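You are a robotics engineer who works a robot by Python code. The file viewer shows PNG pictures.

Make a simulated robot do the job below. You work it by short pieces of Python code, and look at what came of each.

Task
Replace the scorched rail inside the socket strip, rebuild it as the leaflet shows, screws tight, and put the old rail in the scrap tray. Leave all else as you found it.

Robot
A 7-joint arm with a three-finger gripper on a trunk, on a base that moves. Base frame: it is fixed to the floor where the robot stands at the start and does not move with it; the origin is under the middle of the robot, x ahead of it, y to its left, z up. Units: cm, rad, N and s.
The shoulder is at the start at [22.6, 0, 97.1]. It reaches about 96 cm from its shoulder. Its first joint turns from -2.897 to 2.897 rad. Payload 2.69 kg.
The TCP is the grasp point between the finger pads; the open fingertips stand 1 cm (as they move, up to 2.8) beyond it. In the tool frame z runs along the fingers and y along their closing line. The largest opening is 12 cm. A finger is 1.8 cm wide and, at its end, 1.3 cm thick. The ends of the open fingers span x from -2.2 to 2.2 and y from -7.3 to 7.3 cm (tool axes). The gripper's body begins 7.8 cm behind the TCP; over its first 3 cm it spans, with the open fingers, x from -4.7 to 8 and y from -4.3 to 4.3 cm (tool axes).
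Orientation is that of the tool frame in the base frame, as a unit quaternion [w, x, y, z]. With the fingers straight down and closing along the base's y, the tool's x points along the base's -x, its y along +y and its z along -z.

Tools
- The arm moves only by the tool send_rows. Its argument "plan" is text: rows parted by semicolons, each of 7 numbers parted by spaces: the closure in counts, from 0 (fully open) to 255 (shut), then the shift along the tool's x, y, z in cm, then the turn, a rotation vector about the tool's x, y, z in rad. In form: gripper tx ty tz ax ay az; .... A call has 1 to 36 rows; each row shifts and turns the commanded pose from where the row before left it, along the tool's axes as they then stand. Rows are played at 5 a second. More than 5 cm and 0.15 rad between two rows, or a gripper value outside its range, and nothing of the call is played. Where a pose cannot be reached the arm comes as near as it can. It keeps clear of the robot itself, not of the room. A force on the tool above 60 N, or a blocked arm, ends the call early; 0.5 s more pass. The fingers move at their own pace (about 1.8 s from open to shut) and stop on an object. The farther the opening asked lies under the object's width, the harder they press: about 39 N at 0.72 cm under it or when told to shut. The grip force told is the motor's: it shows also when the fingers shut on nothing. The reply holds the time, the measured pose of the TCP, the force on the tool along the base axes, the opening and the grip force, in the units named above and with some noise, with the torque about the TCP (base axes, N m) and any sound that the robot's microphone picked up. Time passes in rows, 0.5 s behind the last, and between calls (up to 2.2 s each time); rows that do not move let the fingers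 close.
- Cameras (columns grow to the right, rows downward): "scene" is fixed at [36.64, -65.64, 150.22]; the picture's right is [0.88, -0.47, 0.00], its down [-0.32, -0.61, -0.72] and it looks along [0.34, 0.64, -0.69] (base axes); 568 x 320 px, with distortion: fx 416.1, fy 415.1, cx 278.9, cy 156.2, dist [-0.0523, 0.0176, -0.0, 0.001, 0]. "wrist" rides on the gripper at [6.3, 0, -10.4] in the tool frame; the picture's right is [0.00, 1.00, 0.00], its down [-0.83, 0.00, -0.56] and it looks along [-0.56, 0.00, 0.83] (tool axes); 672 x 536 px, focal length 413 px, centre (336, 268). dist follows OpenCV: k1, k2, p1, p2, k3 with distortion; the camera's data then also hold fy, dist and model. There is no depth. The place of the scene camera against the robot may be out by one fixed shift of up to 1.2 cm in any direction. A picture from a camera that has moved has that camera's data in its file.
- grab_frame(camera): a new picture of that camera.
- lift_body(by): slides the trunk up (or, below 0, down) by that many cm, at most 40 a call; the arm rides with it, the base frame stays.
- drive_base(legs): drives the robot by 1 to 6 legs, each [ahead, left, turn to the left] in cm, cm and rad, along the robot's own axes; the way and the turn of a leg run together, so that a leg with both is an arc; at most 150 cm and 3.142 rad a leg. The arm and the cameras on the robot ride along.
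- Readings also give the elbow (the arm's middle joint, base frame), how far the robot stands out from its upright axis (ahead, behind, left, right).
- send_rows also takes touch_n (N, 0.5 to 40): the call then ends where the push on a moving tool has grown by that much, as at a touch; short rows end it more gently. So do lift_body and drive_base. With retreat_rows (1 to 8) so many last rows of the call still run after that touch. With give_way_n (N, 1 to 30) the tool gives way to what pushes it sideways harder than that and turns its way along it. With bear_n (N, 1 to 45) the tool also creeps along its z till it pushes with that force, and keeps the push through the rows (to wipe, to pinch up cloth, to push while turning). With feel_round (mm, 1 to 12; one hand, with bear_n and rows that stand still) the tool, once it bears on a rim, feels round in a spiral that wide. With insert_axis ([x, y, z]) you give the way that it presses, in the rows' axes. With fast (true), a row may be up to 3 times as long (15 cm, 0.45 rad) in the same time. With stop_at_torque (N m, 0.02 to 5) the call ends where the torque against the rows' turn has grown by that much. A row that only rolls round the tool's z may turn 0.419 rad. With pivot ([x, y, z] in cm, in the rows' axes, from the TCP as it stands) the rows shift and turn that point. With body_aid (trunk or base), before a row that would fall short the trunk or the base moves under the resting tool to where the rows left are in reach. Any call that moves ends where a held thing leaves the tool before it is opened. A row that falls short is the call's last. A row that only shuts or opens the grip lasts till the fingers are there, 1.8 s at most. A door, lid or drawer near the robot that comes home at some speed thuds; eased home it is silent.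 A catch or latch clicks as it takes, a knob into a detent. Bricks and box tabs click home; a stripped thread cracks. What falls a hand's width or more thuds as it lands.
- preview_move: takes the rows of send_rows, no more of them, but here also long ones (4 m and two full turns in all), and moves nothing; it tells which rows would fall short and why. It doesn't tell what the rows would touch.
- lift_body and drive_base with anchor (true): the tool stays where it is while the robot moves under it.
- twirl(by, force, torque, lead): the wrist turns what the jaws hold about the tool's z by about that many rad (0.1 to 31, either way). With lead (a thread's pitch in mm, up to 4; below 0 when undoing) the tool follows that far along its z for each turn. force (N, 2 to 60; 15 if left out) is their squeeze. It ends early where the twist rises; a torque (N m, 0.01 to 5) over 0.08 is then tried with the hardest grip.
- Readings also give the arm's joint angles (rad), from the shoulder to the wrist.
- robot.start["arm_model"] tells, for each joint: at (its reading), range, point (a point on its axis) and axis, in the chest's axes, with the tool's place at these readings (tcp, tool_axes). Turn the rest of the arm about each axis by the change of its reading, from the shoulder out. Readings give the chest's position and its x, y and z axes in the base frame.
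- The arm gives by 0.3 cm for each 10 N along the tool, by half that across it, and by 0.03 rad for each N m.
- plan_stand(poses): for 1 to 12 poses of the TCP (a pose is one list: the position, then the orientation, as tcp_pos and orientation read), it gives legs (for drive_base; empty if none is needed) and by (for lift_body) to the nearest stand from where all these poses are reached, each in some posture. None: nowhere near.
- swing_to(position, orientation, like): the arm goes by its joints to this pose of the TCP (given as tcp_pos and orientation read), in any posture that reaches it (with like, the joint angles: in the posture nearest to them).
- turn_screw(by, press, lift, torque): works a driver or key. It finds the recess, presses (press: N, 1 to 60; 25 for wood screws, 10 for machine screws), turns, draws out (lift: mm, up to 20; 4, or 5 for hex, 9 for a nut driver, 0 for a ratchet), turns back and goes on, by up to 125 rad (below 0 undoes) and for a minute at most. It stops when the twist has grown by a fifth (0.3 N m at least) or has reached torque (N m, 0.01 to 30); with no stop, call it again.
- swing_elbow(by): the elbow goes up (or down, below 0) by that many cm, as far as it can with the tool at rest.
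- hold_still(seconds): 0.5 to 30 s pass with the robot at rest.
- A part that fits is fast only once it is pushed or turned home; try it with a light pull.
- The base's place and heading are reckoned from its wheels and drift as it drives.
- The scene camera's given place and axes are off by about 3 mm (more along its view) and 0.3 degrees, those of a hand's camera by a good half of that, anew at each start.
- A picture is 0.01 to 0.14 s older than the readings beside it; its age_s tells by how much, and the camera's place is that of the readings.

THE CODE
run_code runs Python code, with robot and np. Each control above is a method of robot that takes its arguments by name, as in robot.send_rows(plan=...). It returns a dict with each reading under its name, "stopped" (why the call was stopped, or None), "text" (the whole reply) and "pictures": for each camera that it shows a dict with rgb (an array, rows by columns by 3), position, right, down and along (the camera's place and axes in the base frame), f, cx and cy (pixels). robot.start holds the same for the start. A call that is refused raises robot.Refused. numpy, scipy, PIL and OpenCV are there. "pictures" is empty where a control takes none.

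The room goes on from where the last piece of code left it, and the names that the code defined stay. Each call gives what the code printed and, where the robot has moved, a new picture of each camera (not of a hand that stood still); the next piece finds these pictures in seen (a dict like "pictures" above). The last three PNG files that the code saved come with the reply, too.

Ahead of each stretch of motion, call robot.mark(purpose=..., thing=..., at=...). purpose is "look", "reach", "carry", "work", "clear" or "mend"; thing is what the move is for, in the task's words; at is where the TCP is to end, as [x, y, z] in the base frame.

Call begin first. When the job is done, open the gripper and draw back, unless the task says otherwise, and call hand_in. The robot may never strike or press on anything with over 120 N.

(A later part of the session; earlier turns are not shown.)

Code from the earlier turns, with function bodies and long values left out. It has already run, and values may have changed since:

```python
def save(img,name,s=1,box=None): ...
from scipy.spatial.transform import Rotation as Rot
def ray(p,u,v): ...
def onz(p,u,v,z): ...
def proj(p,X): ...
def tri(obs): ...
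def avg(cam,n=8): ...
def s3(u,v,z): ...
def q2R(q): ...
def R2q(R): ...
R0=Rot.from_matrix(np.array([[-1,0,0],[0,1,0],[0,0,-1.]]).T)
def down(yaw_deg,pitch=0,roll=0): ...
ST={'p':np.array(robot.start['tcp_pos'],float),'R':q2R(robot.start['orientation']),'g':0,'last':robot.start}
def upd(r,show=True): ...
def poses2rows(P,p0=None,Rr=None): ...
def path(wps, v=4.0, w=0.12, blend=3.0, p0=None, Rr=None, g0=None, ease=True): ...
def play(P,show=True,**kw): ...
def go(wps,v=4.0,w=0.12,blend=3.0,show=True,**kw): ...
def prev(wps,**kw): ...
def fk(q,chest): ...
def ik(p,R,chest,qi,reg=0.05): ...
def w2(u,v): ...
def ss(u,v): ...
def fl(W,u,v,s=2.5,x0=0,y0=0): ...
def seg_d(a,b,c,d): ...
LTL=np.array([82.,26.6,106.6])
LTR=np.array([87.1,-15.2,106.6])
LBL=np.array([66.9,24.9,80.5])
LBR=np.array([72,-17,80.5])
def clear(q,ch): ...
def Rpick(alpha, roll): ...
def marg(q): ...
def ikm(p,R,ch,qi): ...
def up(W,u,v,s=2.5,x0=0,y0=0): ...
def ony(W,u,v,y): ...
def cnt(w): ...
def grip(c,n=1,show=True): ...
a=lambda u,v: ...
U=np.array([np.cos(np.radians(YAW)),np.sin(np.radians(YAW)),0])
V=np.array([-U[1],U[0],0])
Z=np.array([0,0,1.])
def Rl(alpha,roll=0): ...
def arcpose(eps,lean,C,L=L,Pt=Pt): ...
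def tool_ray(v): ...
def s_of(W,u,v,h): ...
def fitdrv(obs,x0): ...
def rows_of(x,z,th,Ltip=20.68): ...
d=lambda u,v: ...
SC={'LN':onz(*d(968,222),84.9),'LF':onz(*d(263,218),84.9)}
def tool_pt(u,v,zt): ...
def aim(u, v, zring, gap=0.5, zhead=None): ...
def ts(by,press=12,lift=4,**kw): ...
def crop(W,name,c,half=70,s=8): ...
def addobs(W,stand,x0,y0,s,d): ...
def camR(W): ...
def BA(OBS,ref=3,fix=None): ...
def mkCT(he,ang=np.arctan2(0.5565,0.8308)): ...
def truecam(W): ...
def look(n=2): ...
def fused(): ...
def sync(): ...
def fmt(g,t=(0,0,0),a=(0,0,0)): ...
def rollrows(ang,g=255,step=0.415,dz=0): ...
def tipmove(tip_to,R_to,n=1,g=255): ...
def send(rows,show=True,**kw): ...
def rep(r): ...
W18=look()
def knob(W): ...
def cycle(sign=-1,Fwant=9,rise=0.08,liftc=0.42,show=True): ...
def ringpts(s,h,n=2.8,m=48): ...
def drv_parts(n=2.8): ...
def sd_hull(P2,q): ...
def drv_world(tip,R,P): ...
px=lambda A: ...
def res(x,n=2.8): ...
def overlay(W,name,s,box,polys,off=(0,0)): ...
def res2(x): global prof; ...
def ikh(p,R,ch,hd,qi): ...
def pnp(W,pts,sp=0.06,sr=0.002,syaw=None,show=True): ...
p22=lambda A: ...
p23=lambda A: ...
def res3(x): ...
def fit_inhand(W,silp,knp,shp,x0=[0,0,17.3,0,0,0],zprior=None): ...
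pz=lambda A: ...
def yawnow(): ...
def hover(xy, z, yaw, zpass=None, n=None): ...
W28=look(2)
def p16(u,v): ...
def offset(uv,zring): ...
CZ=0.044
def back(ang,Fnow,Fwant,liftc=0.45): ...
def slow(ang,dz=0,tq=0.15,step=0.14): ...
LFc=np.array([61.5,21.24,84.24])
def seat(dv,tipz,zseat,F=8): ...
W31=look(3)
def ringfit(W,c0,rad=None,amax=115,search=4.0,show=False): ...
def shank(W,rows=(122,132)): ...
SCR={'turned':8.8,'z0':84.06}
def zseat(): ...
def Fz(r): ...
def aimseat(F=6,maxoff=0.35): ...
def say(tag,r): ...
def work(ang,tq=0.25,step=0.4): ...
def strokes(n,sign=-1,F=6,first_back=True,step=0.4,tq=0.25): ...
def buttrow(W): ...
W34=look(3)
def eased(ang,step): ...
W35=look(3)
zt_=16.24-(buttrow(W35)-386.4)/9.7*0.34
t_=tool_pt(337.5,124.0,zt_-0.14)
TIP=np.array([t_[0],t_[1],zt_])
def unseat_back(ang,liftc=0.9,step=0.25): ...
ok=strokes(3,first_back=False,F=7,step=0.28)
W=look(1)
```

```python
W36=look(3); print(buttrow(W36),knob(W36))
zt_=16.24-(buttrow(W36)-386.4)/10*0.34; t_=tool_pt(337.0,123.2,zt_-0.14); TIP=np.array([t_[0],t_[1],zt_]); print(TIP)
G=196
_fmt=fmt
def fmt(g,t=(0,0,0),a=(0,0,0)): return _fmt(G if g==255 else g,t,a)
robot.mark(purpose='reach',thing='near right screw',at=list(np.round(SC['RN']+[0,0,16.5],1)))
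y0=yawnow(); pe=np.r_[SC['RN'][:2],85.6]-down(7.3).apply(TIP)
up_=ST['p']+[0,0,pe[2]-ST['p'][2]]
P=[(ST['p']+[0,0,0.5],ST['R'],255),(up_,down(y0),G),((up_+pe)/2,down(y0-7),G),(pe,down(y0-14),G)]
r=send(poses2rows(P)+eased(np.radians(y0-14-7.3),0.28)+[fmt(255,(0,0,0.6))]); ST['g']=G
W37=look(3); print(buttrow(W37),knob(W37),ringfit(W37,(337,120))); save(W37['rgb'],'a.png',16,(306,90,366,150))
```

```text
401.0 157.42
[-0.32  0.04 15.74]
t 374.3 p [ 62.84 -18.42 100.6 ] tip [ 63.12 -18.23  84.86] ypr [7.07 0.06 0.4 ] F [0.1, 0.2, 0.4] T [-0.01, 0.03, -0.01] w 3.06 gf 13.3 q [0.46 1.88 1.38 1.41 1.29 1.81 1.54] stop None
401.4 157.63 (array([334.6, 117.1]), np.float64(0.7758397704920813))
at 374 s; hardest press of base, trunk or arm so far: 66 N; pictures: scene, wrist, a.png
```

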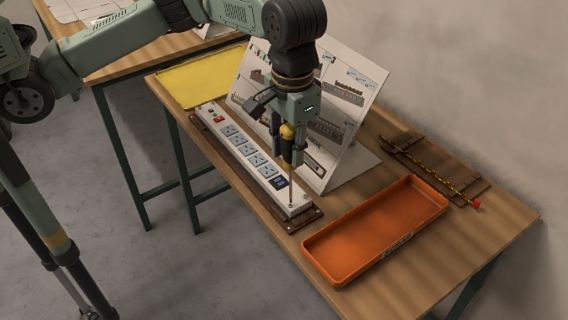

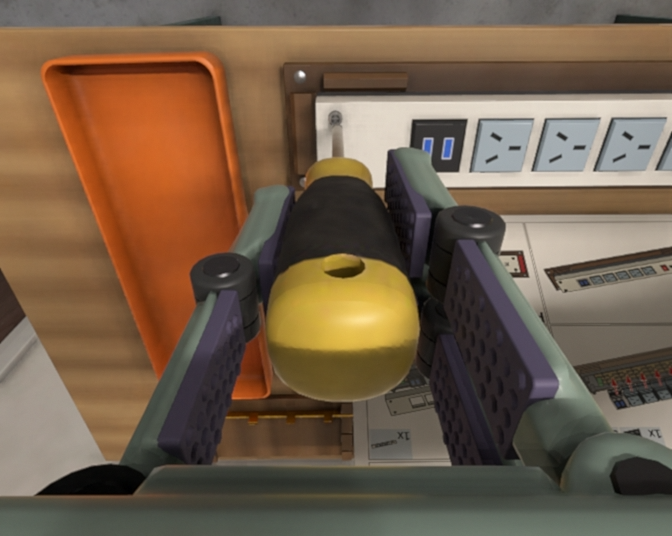

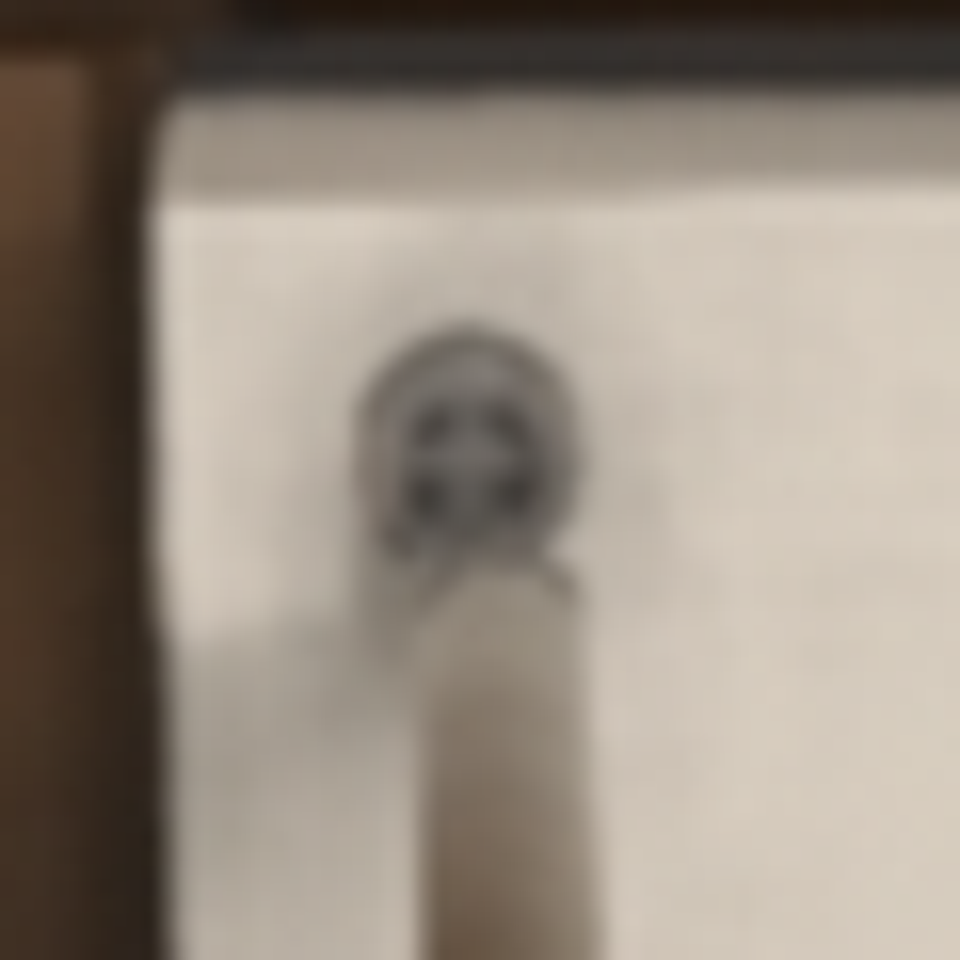

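```python
t_=tool_pt(336.7,123.7,zt_-0.14); TIP=np.array([t_[0],t_[1],zt_]); K0=knob(W37); B0=buttrow(W37)
SCR.update(turned=0,z0=84.06)
def slipped():
    W=look(1); return abs(knob(W)-K0)>0.9 or (B0+1.5<buttrow(W)<B0+14)
def strokes(n,sign=-1,F=6,first_back=True,step=0.3,tq=0.25,ang0=4.712):
    for i in range(n):
        if i>0 or first_back:
            r=unseat_back(-sign*4.712,step=0.3)
            if r['stopped'] or slipped(): say('BACK?',r); return False
        r=aimseat(F)
        if r is None: return False
        k=say(' seat',r); tz=ST['p'][2]-TIP[2]
        if r['stopped'] or abs(k-K0)>1.0 or Fz(r)>F+4.5 or Fz(r)<2.0 or tz>zseat()+0.2: print('CHECK'); return False
        r=work(sign*(ang0 if i==0 else 4.712),tq,step); k=say('      end',r)
        if r['stopped'] or abs(k-K0)>1.0: print('CHECK'); return False
    return True
robot.mark(purpose='work',thing='near right screw (undo)',at=list(np.round(ST['p']-[0,0,0.7],1)))
ok=strokes(5,first_back=False,F=7,ang0=3.95)
W=look(1); print(buttrow(W)); save(W['rgb'],'a.png',16,(306,90,366,150))
```

```text
dv [ 0.2  -0.13] score 0.78 seat turned 0.0 tip [ 62.92 -18.45  84.08] F [0.56 0.46 6.98] T [0.06, -0.07, -0.04] knob 157.69 q [0.46 1.87 1.53]  
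      end turned 4.0 tip [ 63.03 -18.53  84.18] F [ 0.08 -0.36  8.28] T [-0.04, -0.06, 0.0] knob 157.55 q [ 0.44  2.01 -2.35]  
   dv [-0.    0.04] score 0.82 seat turned 4.0 tip [ 62.87 -18.33  84.22] F [0.15 0.47 6.14] T [0.07, -0.1, 0.01] knob 157.76 q [0.45 1.88 2.29]  
      end turned 8.7 tip [ 62.93 -18.4   84.15] F [ 0.46 -0.19  8.26] T [-0.08, -0.08, 0.01] knob 157.93 q [ 0.43  2.   -2.36]  
   dv [ 0.01 -0.01] score 0.81 seat turned 8.7 tip [ 62.87 -18.36  84.29] F [ 0.03 -0.29  6.44] T [-0.03, -0.02, 0.0] knob 157.56 q [0.45 1.86 2.28]  
      end turned 13.4 tip [ 62.93 -18.44  84.27] F [ 0.2  -0.07  6.53] T [-0.06, -0.04, 0.01] knob 158.39 q [ 0.43  1.97 -2.38]  
   dv [-0.   -0.07] score 0.80 seat turned 13.4 tip [ 62.85 -18.37  84.27] F [-0.18  0.62  6.13] T [0.09, -0.06, -0.03] knob 157.61 q [0.46 1.85 2.28]  
      end turned 18.1 tip [ 62.89 -18.49  84.3 ] F [-0.12 -0.15  8.59] T [-0.05, -0.02, -0.02] knob 157.62 q [ 0.43  2.   -2.37]  
   dv [-0.04  0.08] score 0.77 seat turned 18.1 tip [ 62.95 -18.45  84.3 ] F [ 0.06 -0.11  8.17] T [-0.01, -0.06, 0.03] knob 157.36 q [0.46 1.86 2.29]  
      end turned 22.8 tip [ 63.06 -18.46  84.38] F [ 0.21 -0.66  7.64] T [-0.08, 0.01, 0.04] knob 158.64 q [ 0.43  1.97 -2.37]  
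CHECK
401.1
at 419 s; hardest press of base, trunk or arm so far: 66 N; pictures: scene, wrist, a.png
```

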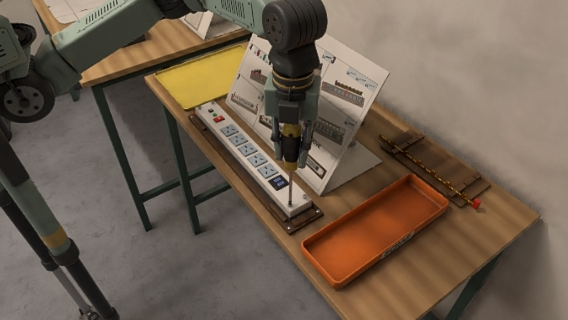

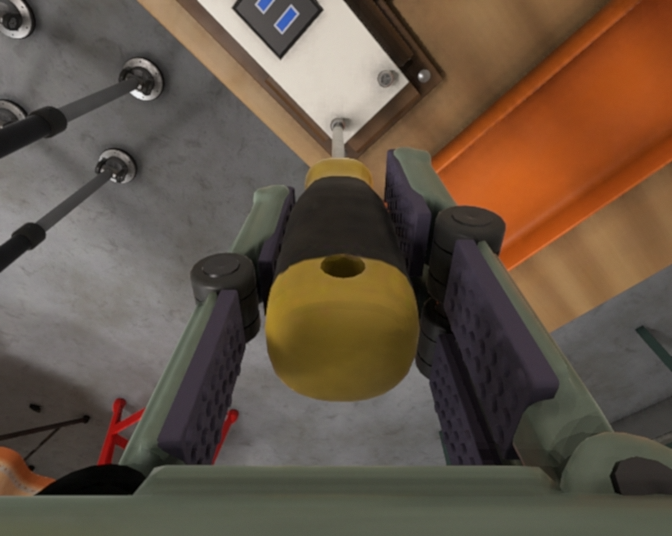

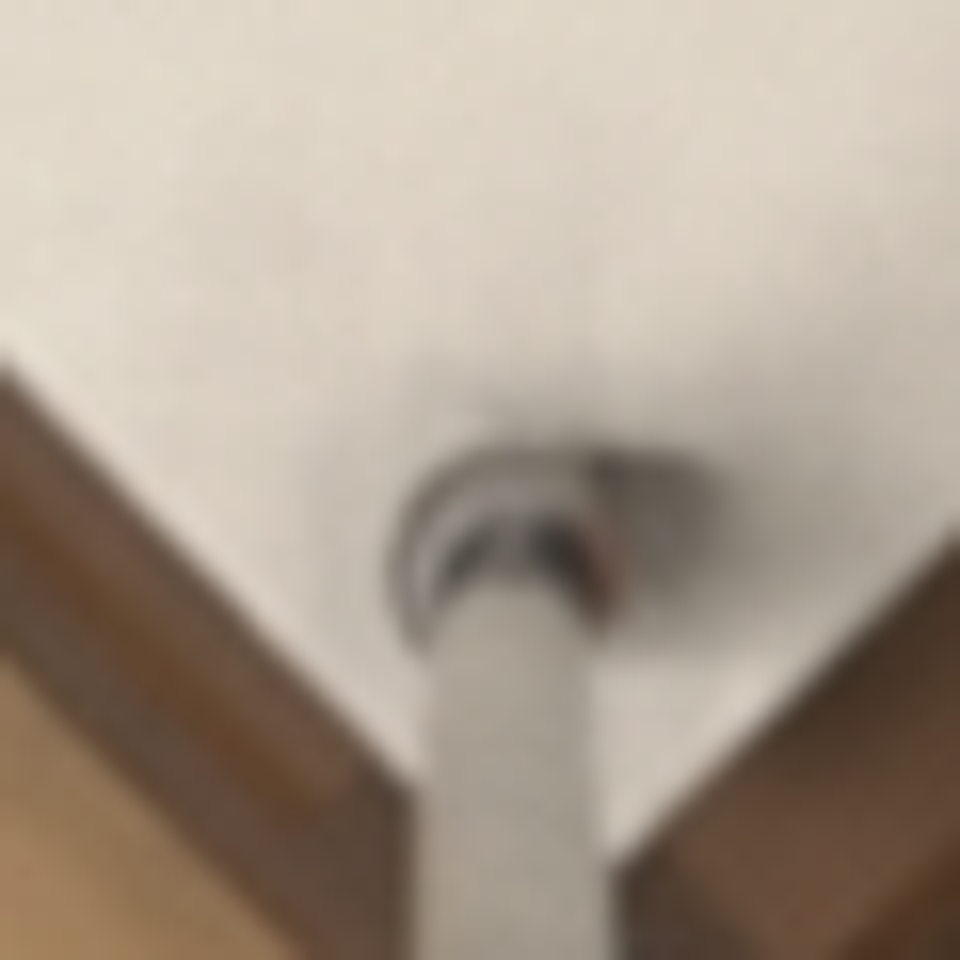

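```python
import inspect
def strokes(n,sign=-1,F=6,first_back=True,step=0.3,tq=0.25,ang0=4.712):
    for i in range(n):
        if i>0 or first_back:
            r=unseat_back(-sign*4.712,step=0.3)
            if r['stopped'] or slipped(): say('BACK?',r); return False
        r=aimseat(F)
        if r is None: return False
        k=say(' seat',r); tz=ST['p'][2]-TIP[2]
        if r['stopped'] or abs(k-K0)>1.0 or Fz(r)>F+4.5 or Fz(r)<2.0 or tz>zseat()+0.22: print('CHECK'); return False
        r=work(sign*(ang0 if i==0 else 4.712),tq,step); k=say('      end',r)
        if r['stopped'] or abs(k-K0)>2.0: print('CHECK'); return False
    return True
ok=strokes(4,F=6)
W=look(1); print(buttrow(W)); save(W['rgb'],'a.png',16,(306,90,366,150))
```

```text
dv [-0.01 -0.02] score 0.80 seat turned 22.8 tip [ 63.05 -18.44  84.3 ] F [-0.74  0.8   6.48] T [0.05, 0.02, -0.01] knob 157.71 q [0.46 1.86 2.29]  
      end turned 27.5 tip [ 63.   -18.46  84.42] F [ 0.1  -0.44  8.37] T [-0.05, 0.04, -0.03] knob 158.43 q [ 0.43  2.02 -2.35]  
   dv [-0.04 -0.04] score 0.75 seat turned 27.5 tip [ 62.93 -18.43  84.39] F [-0.37  0.54  5.54] T [0.06, 0.03, 0.0] knob 157.66 q [0.45 1.88 2.29]  
      end turned 32.2 tip [ 63.01 -18.46  84.65] F [0.35 0.72 5.94] T [0.07, -0.07, -0.01] knob 158.44 q [ 0.44  1.99 -2.36]  
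   dv [ 0.05 -0.05] score 0.81 seat turned 32.2 tip [ 62.82 -18.43  84.54] F [ 0.38 -0.05  3.47] T [0.06, -0.07, 0.0] knob 157.65 q [0.46 1.86 2.29]  
      end turned 36.9 tip [ 62.89 -18.41  84.49] F [ 0.09 -0.15  3.3 ] T [-0.04, -0.02, 0.0] knob 158.38 q [ 0.43  1.98 -2.38]  
   dv [-0.01  0.07] score 0.80 seat turned 36.9 tip [ 62.92 -18.44  84.6 ] F [-0.65  0.43  8.11] T [0.06, 0.09, 0.03] knob 157.65 q [0.46 1.86 2.28]  
      end turned 41.6 tip [ 62.94 -18.46  84.45] F [ 0.6 -1.3 -0.2] T [0.05, -0.04, 0.01] knob 155.86 q [0.46 1.87 2.11] stopped in row 3: the torque grew by the amount asked; the commanded pose is now the measured one 
CHECK
402.0
at 455 s; hardest press of base, trunk or arm so far: 66 N; pictures: scene, wrist, a.png
```

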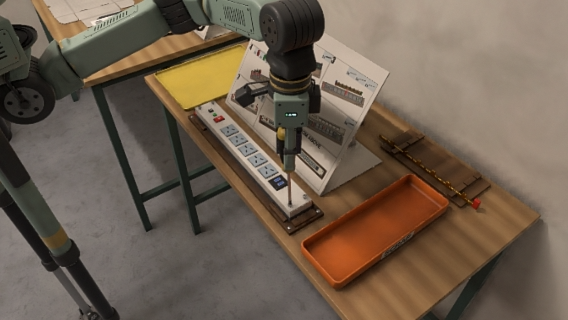

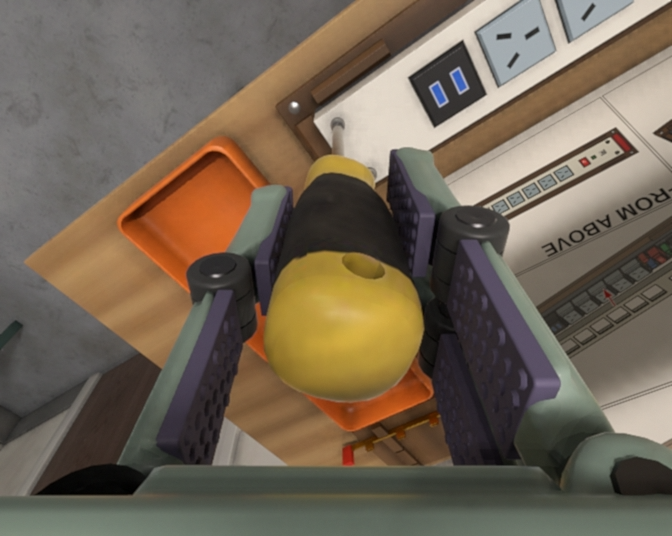

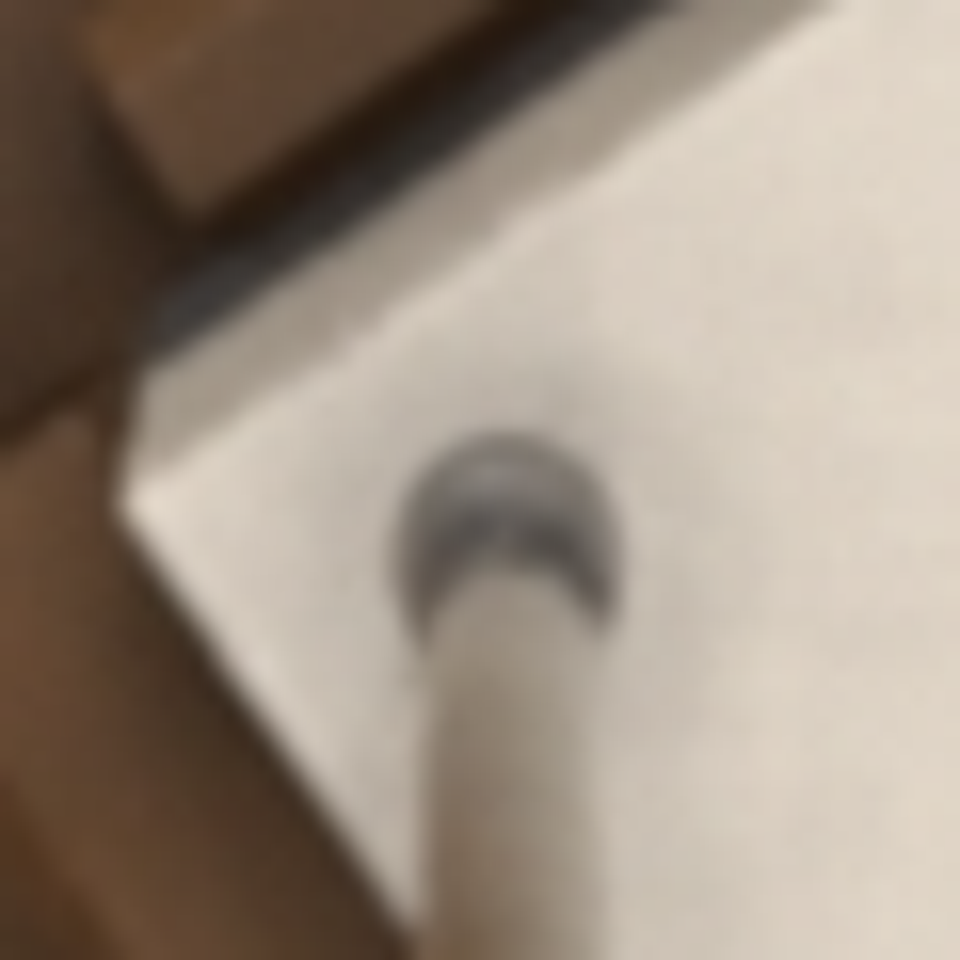

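```python
robot.mark(purpose='carry',thing='screwdriver (lay it aside)',at=[68,-42,84])
r=send([fmt(255,(0,0,-0.2)),fmt(255,(0,0,-0.3)),fmt(255,(0,0,-0.6)),fmt(255,(0,0,-1.2))])
W38=look(3); save(W38['rgb'],'a.png',8,(286,80,406,200))
ab=lambda P: np.array([P@U,P@V,P[2]])
for n,W_,uv,z in [('tray near right',W37,(42,70),83),('tray near left',W37,(222,62),83),('tray near',W37,(130,54),83),('tray far left',W37,(271,395),83),('table corner',W31,(3,228),80),('table front',W37,(300,26),80),('table right',W37,(5,285),80),('table right',W37,(100,450),80),('yellow',W28,(432,10),81),('yellow',W28,(397,345),81),('yellow',W28,(608,345),81),('yellow',W18,(421,78),81),('yellow',W18,(640,345),81),('yellow',W18,(660,36),81)]:
    print(n,ab(onz(W_,*uv,z)))
print('LF',ab(LFc),'RN',ab(SC['RN']),'RF',ab(SC['RF']))
```

```text
t 456.3 p [ 62.57 -18.46 102.55] tip [ 62.92 -18.47  86.81] ypr [-26.08   0.11   0.45] F [0.2, -0.3, -1.1] T [0.04, -0.01, 0.01] w 3.3 gf 19.2 q [0.47 1.9  1.35 1.39 1.28 1.84 2.12] stop None
tray near right [ 57.62 -44.26  83.  ]
tray near left [ 57.21 -33.13  83.  ]
tray near [ 56.75 -38.62  83.  ]
tray far left [ 88.03 -32.91  83.  ]
table corner [ 56.06 -56.19  80.  ]
table front [ 55.5  -28.48  80.  ]
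table right [ 76.1  -56.76  80.  ]
table right [102.11 -56.32  80.  ]
yellow [58.49 19.31 81.  ]
yellow [88.39 19.78 81.  ]
yellow [88.13 41.94 81.  ]
yellow [58.49 19.47 81.  ]
yellow [87.88 42.35 81.  ]
yellow [57.91 35.58 81.  ]
LF [63.7  13.25 84.24] RN [ 60.16 -26.3   84.24] RF [ 63.97 -26.28  84.24]
at 456 s; hardest press of base, trunk or arm so far: 66 N; pictures: scene, wrist, a.png
```

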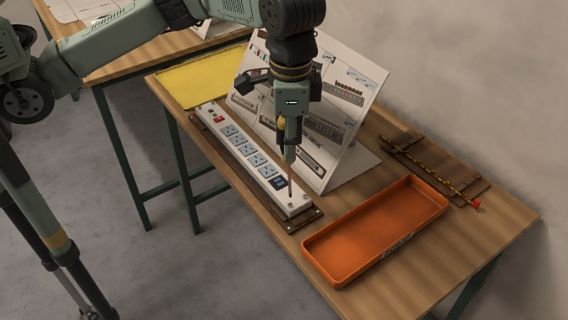

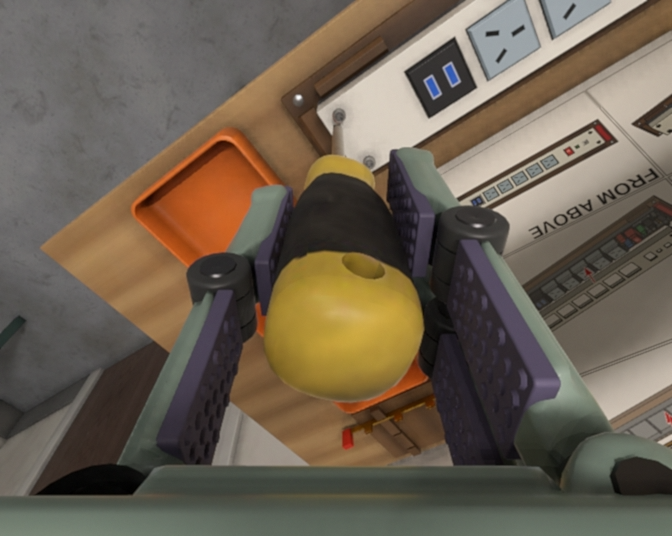

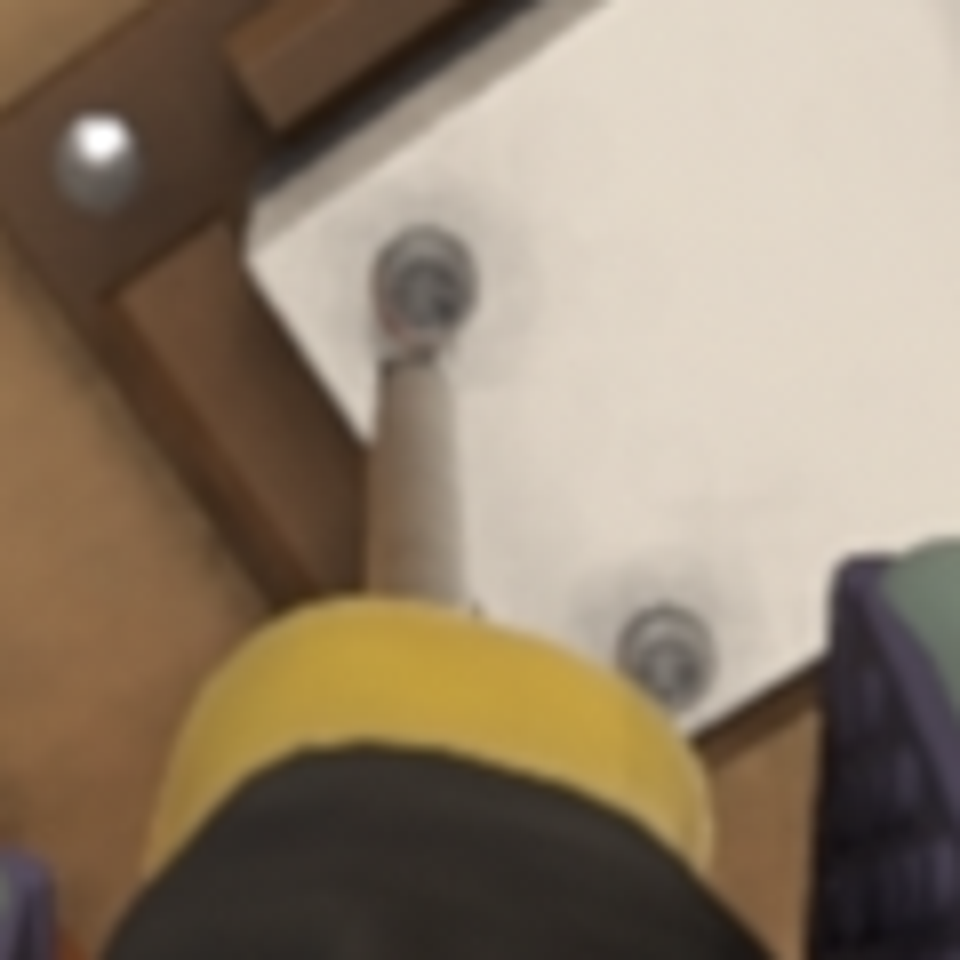

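```python
print([onz(W36,*uv,0) for uv in [(121,354),(57,382),(120,425),(385,440),(78,140),(118,57)]])
def AB(a_,b_,z): return a_*U+b_*V+z*Z
qn=np.array(ST['last']['joint angles'])
def chest(bx,by,hd): return np.array([bx+12.6*np.cos(hd),by+12.6*np.sin(hd),103.5])
def clearh(q,ch,hd):
    p,R,J=fk(q,ch); Rz=Rot.from_euler('z',hd); J=Rz.apply(J-ch)+ch; p=Rz.apply(p-ch)+ch; R=Rz*R; out=[]
    for a_,b_ in [(J[1],J[3]),(J[3],J[5]),(J[5],p-R.apply([0,0,7.8]))]:
        out.append(min(seg_d(a_,b_,LTL,LTR),seg_d(a_,b_,LTL,LBL),seg_d(a_,b_,LTR,LBR)))
    return np.array(out)
for st in [(10.3,-9.8,0.6),(8,-9,0.6)]:
    ch=chest(*st); print(st)
    for n,p,R in [('lane',AB(66,-50.3,83),down(7.3)),('lane0',AB(70,-50.3,93),down(7.3,-35)),('cover',AB(62,-6.5,85),down(7.3)),('usb',AB(62,-20,85),down(7.3)),('cover tray',AB(73.5,37,84),down(97.3)),('mod',AB(63,24,84),down(7.3)),('mod',AB(79,30,84),down(7.3)),('scrap',AB(73,-38.6,84),down(97.3)),('Lscrew',AB(60,13.2,102),down(97.3))]:
        q,e=ikh(p,R,ch,st[2],np.r_[-0.5,1.7,1.3,1.8,1.2,1.5,1.0]); print('  ',n,e,q,clearh(q,ch,st[2]))
```

```text
[array([-55.73, -74.29,   0.  ]), array([-89.73, -73.8 ,   0.  ]), array([ -88.26, -106.53,    0.  ]), array([   9.04, -171.98,    0.  ]), array([-6.6 , -9.03,  0.  ]), array([17.49,  0.6 ,  0.  ])]
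(10.3, -9.8, 0.6)
   lane 0.0 [0.76 1.65 1.6  1.29 1.48 1.57 1.57] [22.03 17.85 25.54]
   lane0 0.0 [0.78 1.87 1.66 1.51 1.87 1.64 1.35] [24.56 24.56 27.37]
   cover 0.0 [-0.55  1.68  1.45  2.37  1.41  1.58  1.79] [32.1  22.68 22.6 ]
   usb 0.0 [-0.12  1.71  1.49  2.22  1.41  1.55  1.51] [21.9  21.29 13.85]
   cover tray 0.0 [-0.96  1.68  1.59  1.46  1.46  1.57  1.55] [43.48 23.32 21.01]
   mod 0.0 [-1.2   1.56  1.45  2.09  1.52  1.68  2.72] [46.59 20.82 13.78]
   mod 0.0 [-0.8   1.59  1.49  1.44  1.57  1.66  2.97] [38.37 15.02 13.94]
   scrap 0.0 [0.45 1.71 1.62 1.47 1.43 1.54 0.13] [19.83 12.74 12.78]
   Lscrew 0.0 [-1.14  1.91  1.09  2.15  1.01  1.76  0.9 ] [48.6  31.13 23.15]
(8, -9, 0.6)
   lane 0.0 [0.8  1.65 1.6  1.16 1.49 1.57 1.65] [24.06 19.3  25.54]
   lane0 0.0 [0.8  1.86 1.69 1.42 1.87 1.6  1.41] [26.97 26.3  27.37]
   cover 0.0 [-0.49  1.68  1.47  2.29  1.42  1.58  1.81] [32.57 22.68 22.6 ]
   usb 0.0 [-0.08  1.71  1.5   2.14  1.42  1.55  1.55] [23.18 21.29 13.85]
   cover tray 0.0 [-0.9   1.68  1.59  1.41  1.46  1.57  1.54] [44.16 23.32 21.01]
   mod 0.0 [-1.14  1.64  1.5   2.05  1.48  1.6   2.7 ] [48.2  20.82 13.78]
   mod 0.0 [-0.73  1.59  1.49  1.38  1.57  1.65  2.97] [38.65 15.02 13.94]
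   scrap 0.0 [0.49 1.7  1.62 1.36 1.44 1.55 0.2 ] [22.07 13.25 12.78]
   Lscrew 0.0 [-1.06  1.91  1.11  2.11  1.04  1.76  0.87] [49.61 31.13 23.15]
at 456 s; hardest press of base, trunk or arm so far: 66 N; pictures: none, as the robot has not moved
```

```python
r=robot.drive_base(legs=[[-3.4,-19.4,0.14]]); upd(r,False); sync(); rep(r); print(r['robot x, y, heading'])
W39=look(2)
Rs=down(7.3,-35); tipc=AB(80.5,-50.3,80.1)
start=tipc+[0,0,1.5]-Rs.apply(TIP); print(start)
mid=(ST['p']+start)/2+[0,-3,3]
prev([(mid,down(0,-18)),(start,Rs)])
```

```text
t 458.6 p [ 72.9  -27.78 102.5 ] tip [ 73.23 -27.75  86.75] ypr [-17.72   0.13   0.38] F [0.4, 0.4, -1.2] T [-0.01, -0.01, -0.01] w 3.3 gf 19.2 q [0.47 1.9  1.35 1.39 1.28 1.84 2.12] stop None
[8.86, -8.88, 0.605]
[ 77.   -40.87  94.3 ]
8 rows
every row is in reach
at 459 s; hardest press of base, trunk or arm so far: 66 N; pictures: scene, wrist
```

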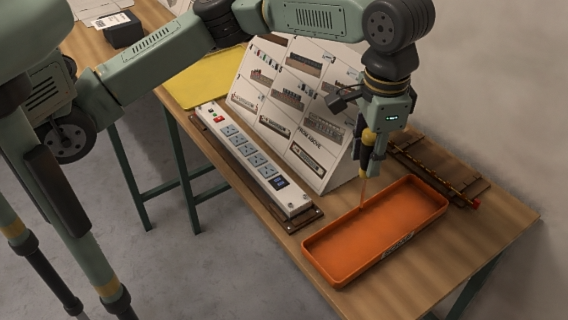

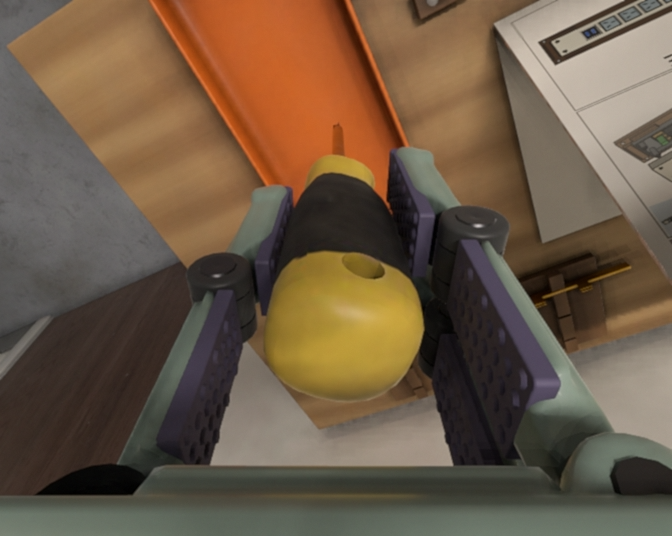

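```python
for n,uv,z in [('corner',(8,46),80),('edge',(120,185),80),('tray',(152,2),83),('tray',(250,170),83),('far corner',(319,429),80)]: print(n,ab(onz(W39,*uv,z)))
Pc=np.array([-0.1,0,-0.3]); Ld=np.linalg.norm(TIP-Pc); dl=np.degrees(np.arctan2(-(TIP-Pc)[0],(TIP-Pc)[2]))
def laypose(eps,pitch):
    R=down(7.3,pitch); e=np.radians(eps); return (tipc+Ld*(-np.cos(e)*U+np.sin(e)*Z)-R.apply(Pc),R,G)
e0=55-dl; ef=np.degrees(np.arcsin((83.6+0.3-80.2)/Ld)); print(e0,ef)
mid=(ST['p']+start)/2+[0,-3,3]
P=path([(mid,down(0,-18),G),(start,Rs,G)],v=3.5,g0=G)
r=play(P,show=False); sync(); rep(r)
wps=[laypose(e0,-35)]+[laypose(e0+(ef-e0)*s,-35*(1-s)) for s in np.linspace(0,1,9)[1:5]]
r=go(wps,v=1.6,w=0.07,blend=0.5,show=False); sync(); rep(r)
```

```text
corner [ 56.33 -56.14  80.  ]
edge [ 67.74 -56.11  80.  ]
tray [ 58.9  -44.34  83.  ]
tray [ 70.49 -44.52  83.  ]
far corner [104.84 -55.75  80.  ]
54.12408457618908 13.332062650340966
t 460.7 p [ 77.07 -40.83  94.44] tip [ 86.33 -39.72  81.75] ypr [  7.53 -35.03  -0.51] F [0.0, 0.5, -0.9] T [0.01, 0.04, 0.0] w 3.3 gf 19.4 q [0.81 1.93 1.72 1.41 1.8  1.57 1.43] stop None
t 462.4 p [ 72.82 -41.44  88.64] tip [ 77.92 -40.64  73.76] ypr [  6.88 -17.87   0.56] F [0.1, 0.1, 0.6] T [-0.01, -0.2, -0.01] w 3.22 gf 19.2 q [0.81 1.81 1.66 1.36 1.63 1.57 1.48] stop None
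at 462 s; hardest press of base, trunk or arm so far: 66 N; pictures: scene, wrist
```

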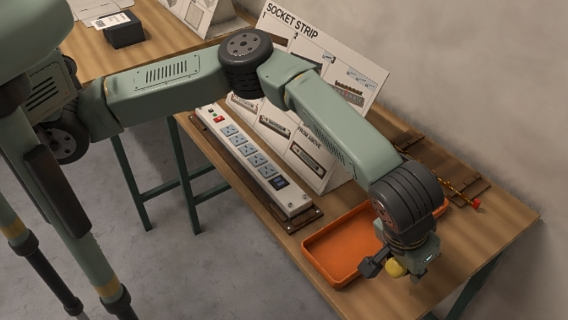

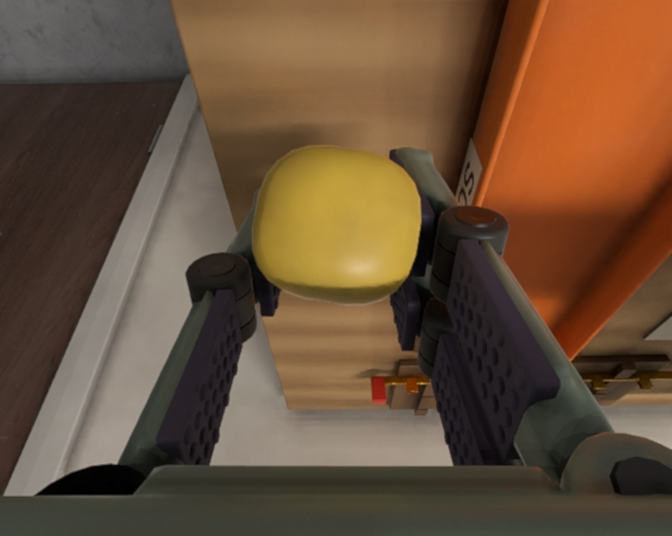

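```python
wps=[laypose(e0+(ef-e0)*s,-35*(1-s)) for s in np.linspace(0,1,9)[5:]]
wps.append((wps[-1][0]*[1,1,0]+[-0.1,0,83.05],wps[-1][1],G))
r=go(wps,v=1.6,w=0.07,blend=0.5,show=False); sync(); rep(r)
W40=look(2); save(W40['rgb'],'a.png',2)
```

```text
t 464.1 p [ 70.45 -41.62  83.02] tip [ 70.76 -41.65  67.28] ypr [ 7.49  0.15 -0.32] F [-0.5, 0.3, -0.1] T [0.01, -0.08, 0.02] w 3.07 gf 13.3 q [0.79 1.66 1.61 1.25 1.47 1.56 1.58] stop None
at 464 s; hardest press of base, trunk or arm so far: 66 N; pictures: scene, wrist, a.png
```

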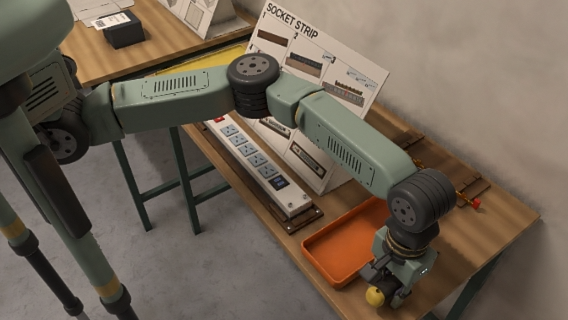

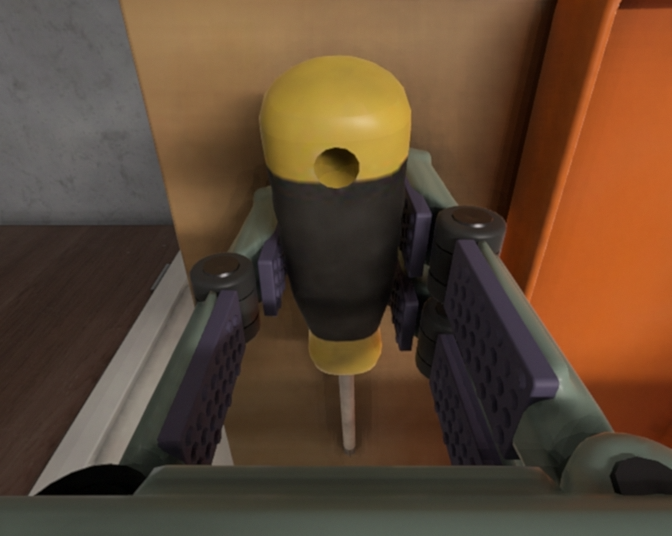

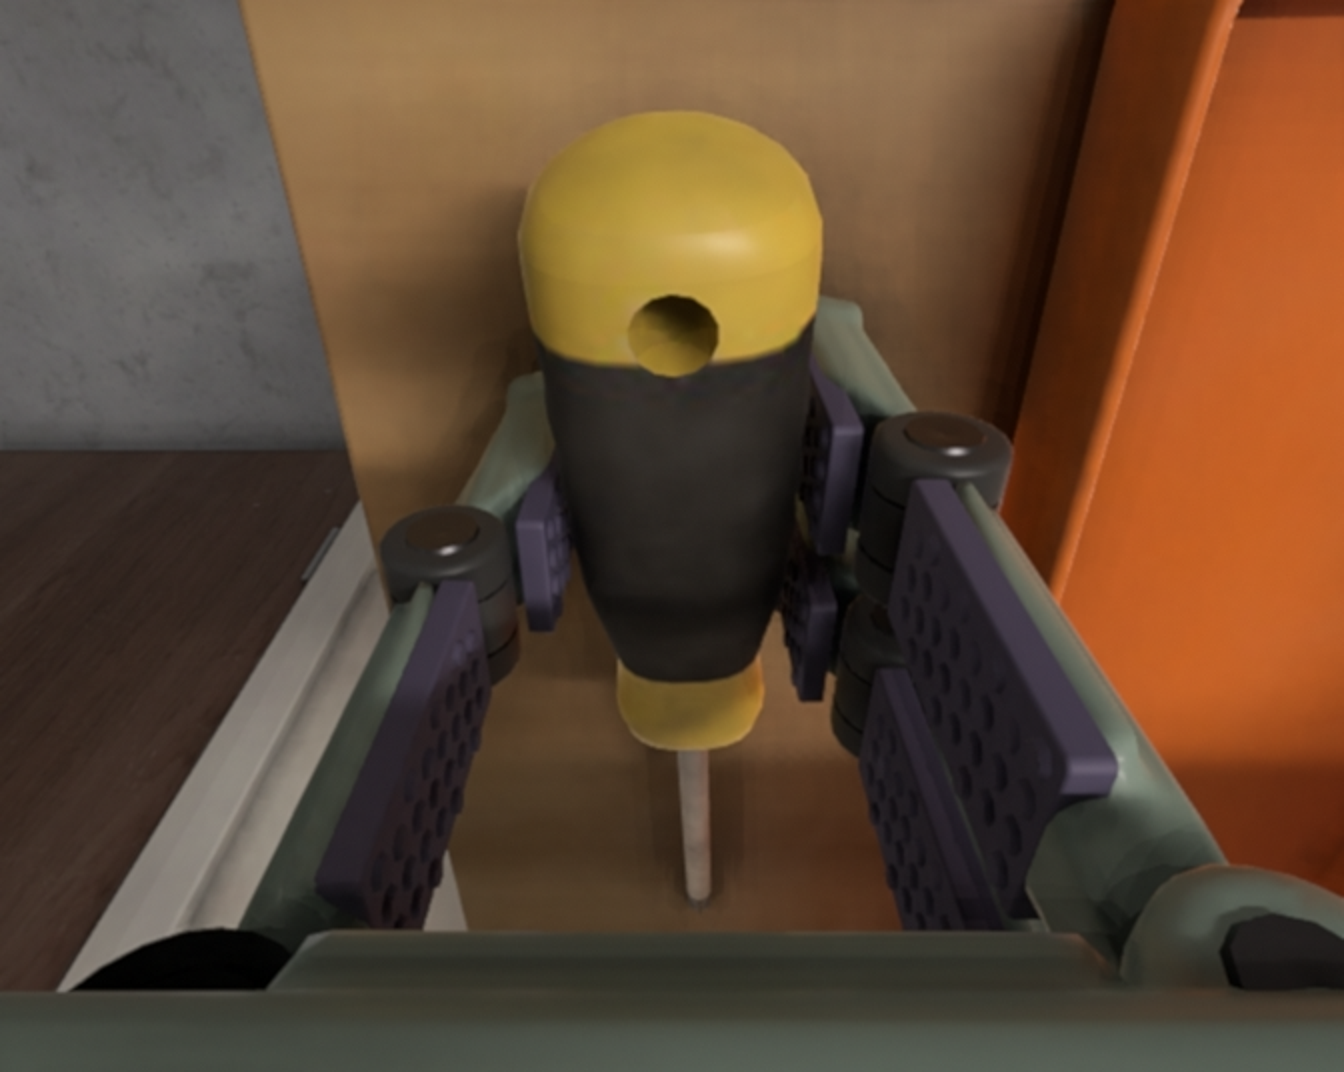

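```python
fmt=_fmt
robot.mark(purpose='clear',thing='screwdriver',at=[70.4,-41.6,90])
r=send([fmt(cnt(3.3)),fmt(cnt(3.3)),fmt(cnt(3.8))]); ST['g']=cnt(3.8)
W41=look(2)
```

```text
t 465.0 p [ 70.44 -41.63  83.04] tip [ 70.75 -41.65  67.29] ypr [ 7.48  0.16 -0.32] F [0.1, 0.03, -0.45] T [0.02, 0.0, -0.02] w 3.84 gf 0.0 q [0.79 1.66 1.61 1.25 1.47 1.56 1.58] stop None
at 465 s; hardest press of base, trunk or arm so far: 66 N; pictures: scene, wrist
```

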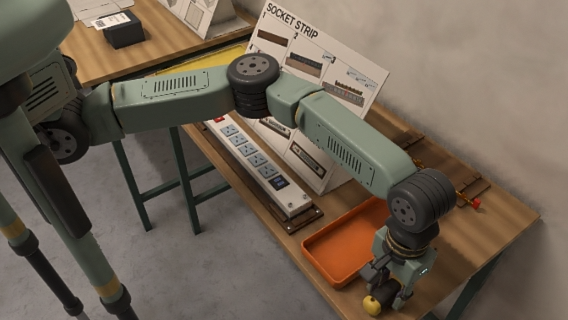

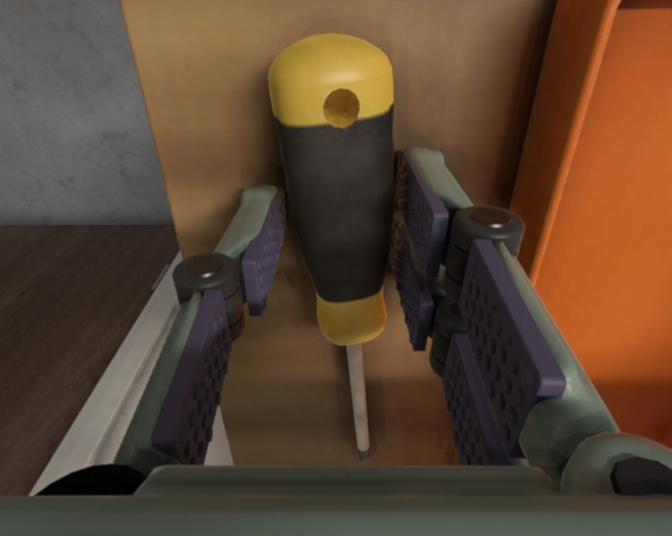

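```python
DRV_LANE=(onz(W41,331,33,81.8),onz(W41,363,458,80.2)); print([ab(x_) for x_ in DRV_LANE])
Y=97.3; RY=down(Y)
cc=AB(62.05,-6.5,84.9)
robot.mark(purpose='reach',thing='cover of the socket strip',at=list(np.round(cc,1)))
p=ST['p'].copy()
r=go([(p+[0,0,3],None,cnt(4.6)),(p+[-1,2,9],down(15),cnt(5.5)),(cc+[0,-3,10],RY,cnt(7.2))],v=4,w=0.14,show=False); sync()
def rep(r):
    e=(ST['R']*R0.inv()).as_euler('ZYX',degrees=True)
    print('t',r['time_s'],'ab',ab(ST['p']),'ypr',e,'F',np.array(r.get('mean force',r['wrist_force'])),'T',r['torque'],'w',r['gripper_width'],'gf',r['grip_force'],'q',np.array(r['joint angles'])[[0,1,3,5,6]],r['stopped'] or '')
    known=('time_s','tcp_pos','orientation','wrist_force','torque:','gripper_width','grip_force','joint angles','elbow','trunk travel','robot x, y','stands out','chest ','turned','stops so','joints allow','mean force','stopped')
    for l in r['text'].split('\n'):
        if l.strip() and not l.startswith(known) and l.strip()!='hardest press of base, trunk or arm so far: 66 N': print('   |',l)
rep(r)
W42=look(3); save(W42['rgb'],'a.png',2.5)
```

```text
[array([ 59.08, -50.51,  81.8 ]), array([ 79.73, -48.77,  80.2 ])]
t 468.3 ab [61.8  -9.59 95.14] ypr [97.39 -0.09 -0.22] F [-1.  -0.2 -0.7] T [-0.04, -0.01, -0.01] w 7.11 gf 0.0 q [-0.43  1.87  2.21  1.63  0.21]
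at 468 s; hardest press of base, trunk or arm so far: 66 N; pictures: scene, wrist, a.png
```

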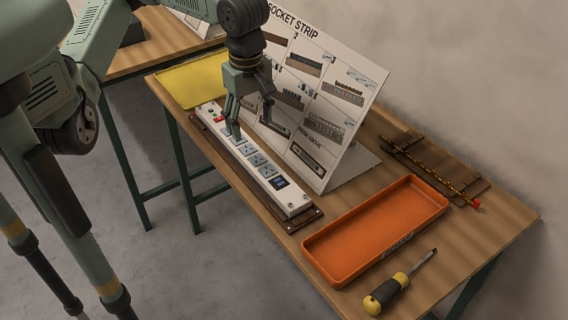

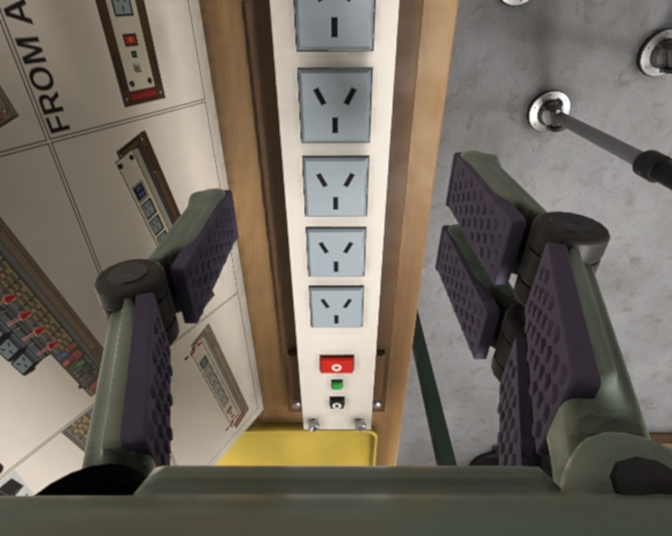

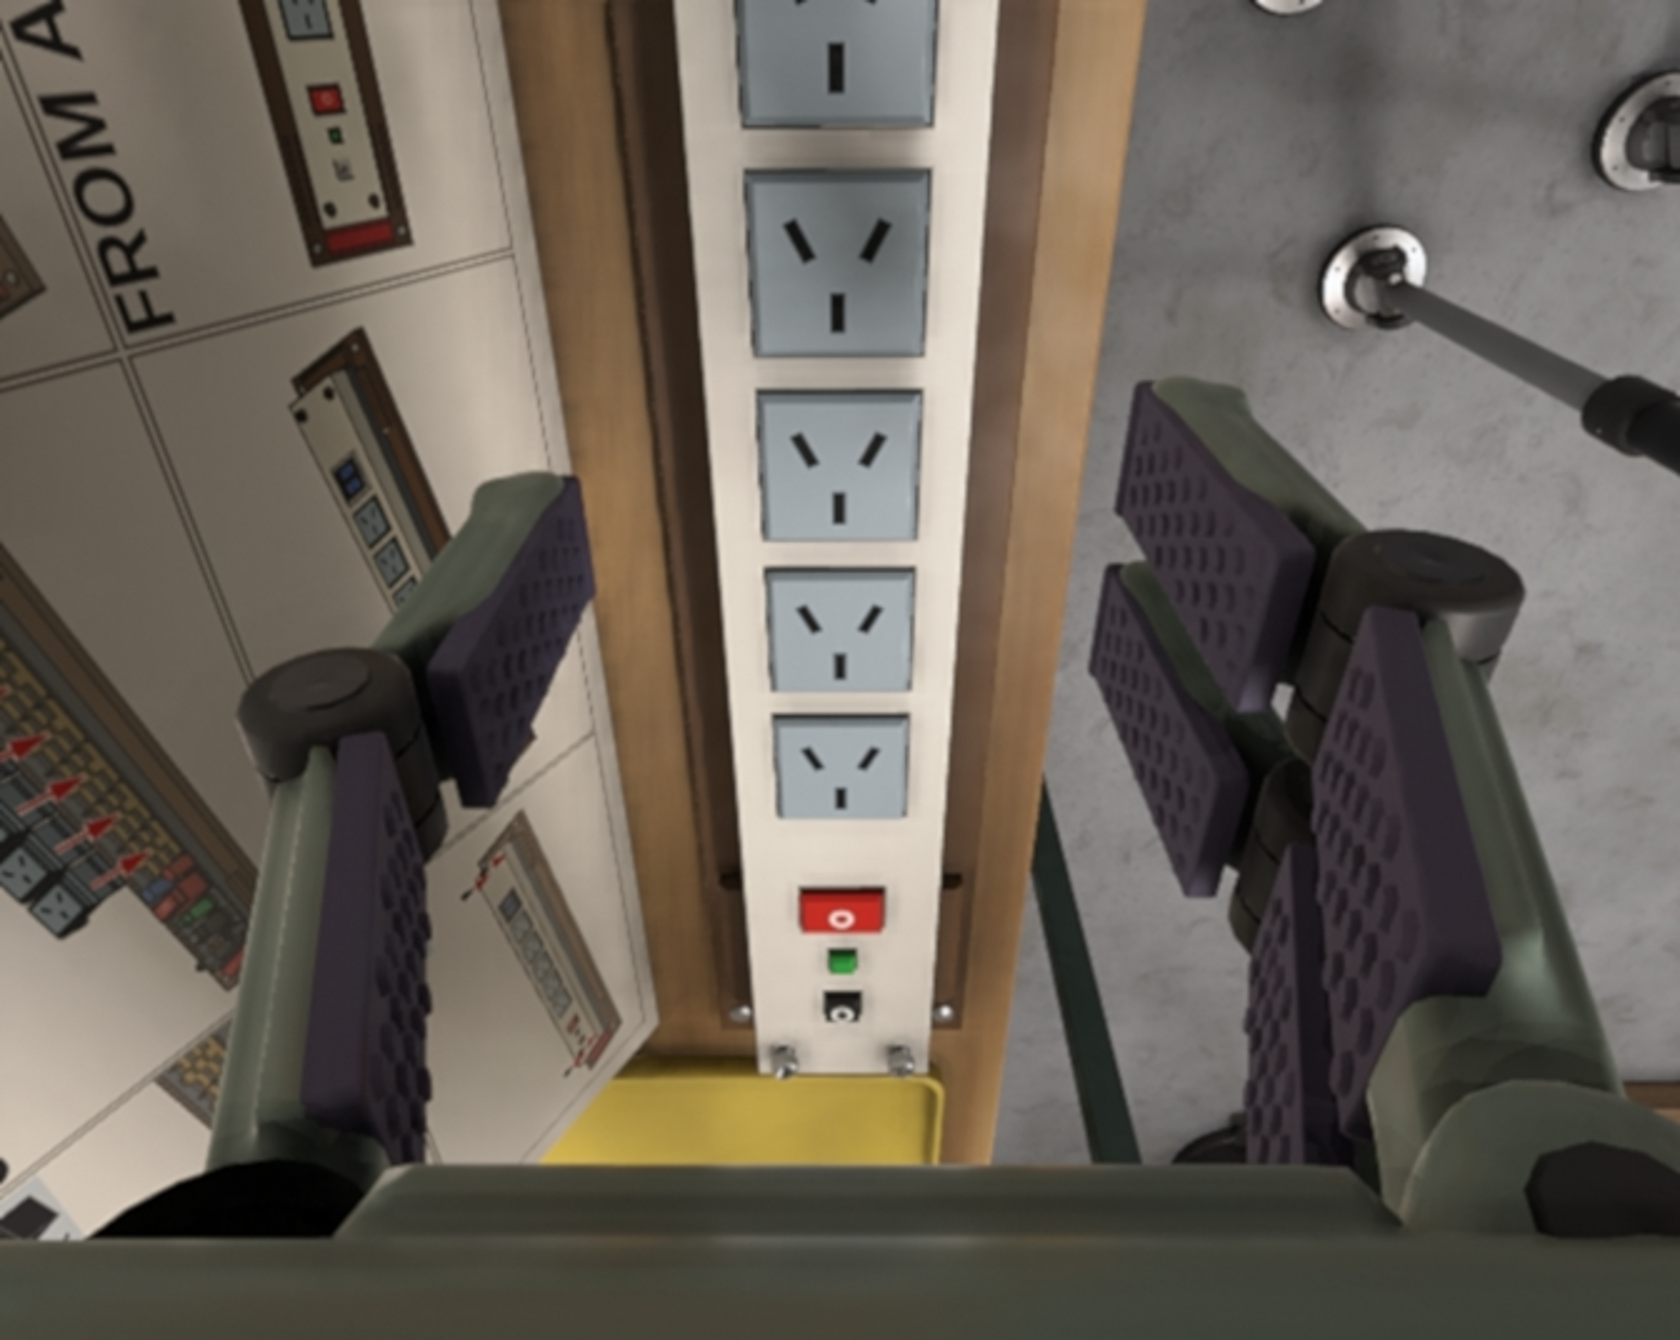

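```python
E=[ab(onz(*up(W42,*uv),84.15)) for uv in [(674,0),(998,0),(759,1073),(929,1075)]]
for e in E: print(e)
c0=(E[0]+E[1])/2; c1=(E[2]+E[3])/2; print(c0,c1,np.degrees(np.arctan2(-(c1-c0)[0],(c1-c0)[1])))
for uv in [(838,127),(838,170),(839,356),(839,391),(840,541),(840,569),(840,691),(841,714),(842,818)]: print(ab(onz(*up(W42,*uv),84.25)))
print([ab(onz(*up(W42,*uv),84.25)) for uv in [(744,171),(931,169)]])
save(W42['rgb'],'a.png',10,(290,390,390,445))
```

```text
[ 64.79 -15.7   84.15]
[ 59.18 -15.72  84.15]
[64.55 14.69 84.15]
[58.81 14.75 84.15]
[ 61.99 -15.71  84.15] [61.68 14.72 84.15] 0.5814914383048206
[ 61.95 -13.76  84.25]
[ 61.95 -13.05  84.25]
[61.92 -9.57 84.25]
[61.91 -8.84 84.25]
[61.88 -5.34 84.25]
[61.88 -4.62 84.25]
[61.87 -1.16 84.25]
[61.84 -0.44 84.25]
[61.8   3.1  84.25]
[array([ 63.7 , -13.02,  84.25]), array([ 60.21, -13.07,  84.25])]
at 468 s; hardest press of base, trunk or arm so far: 66 N; pictures: a.png
```

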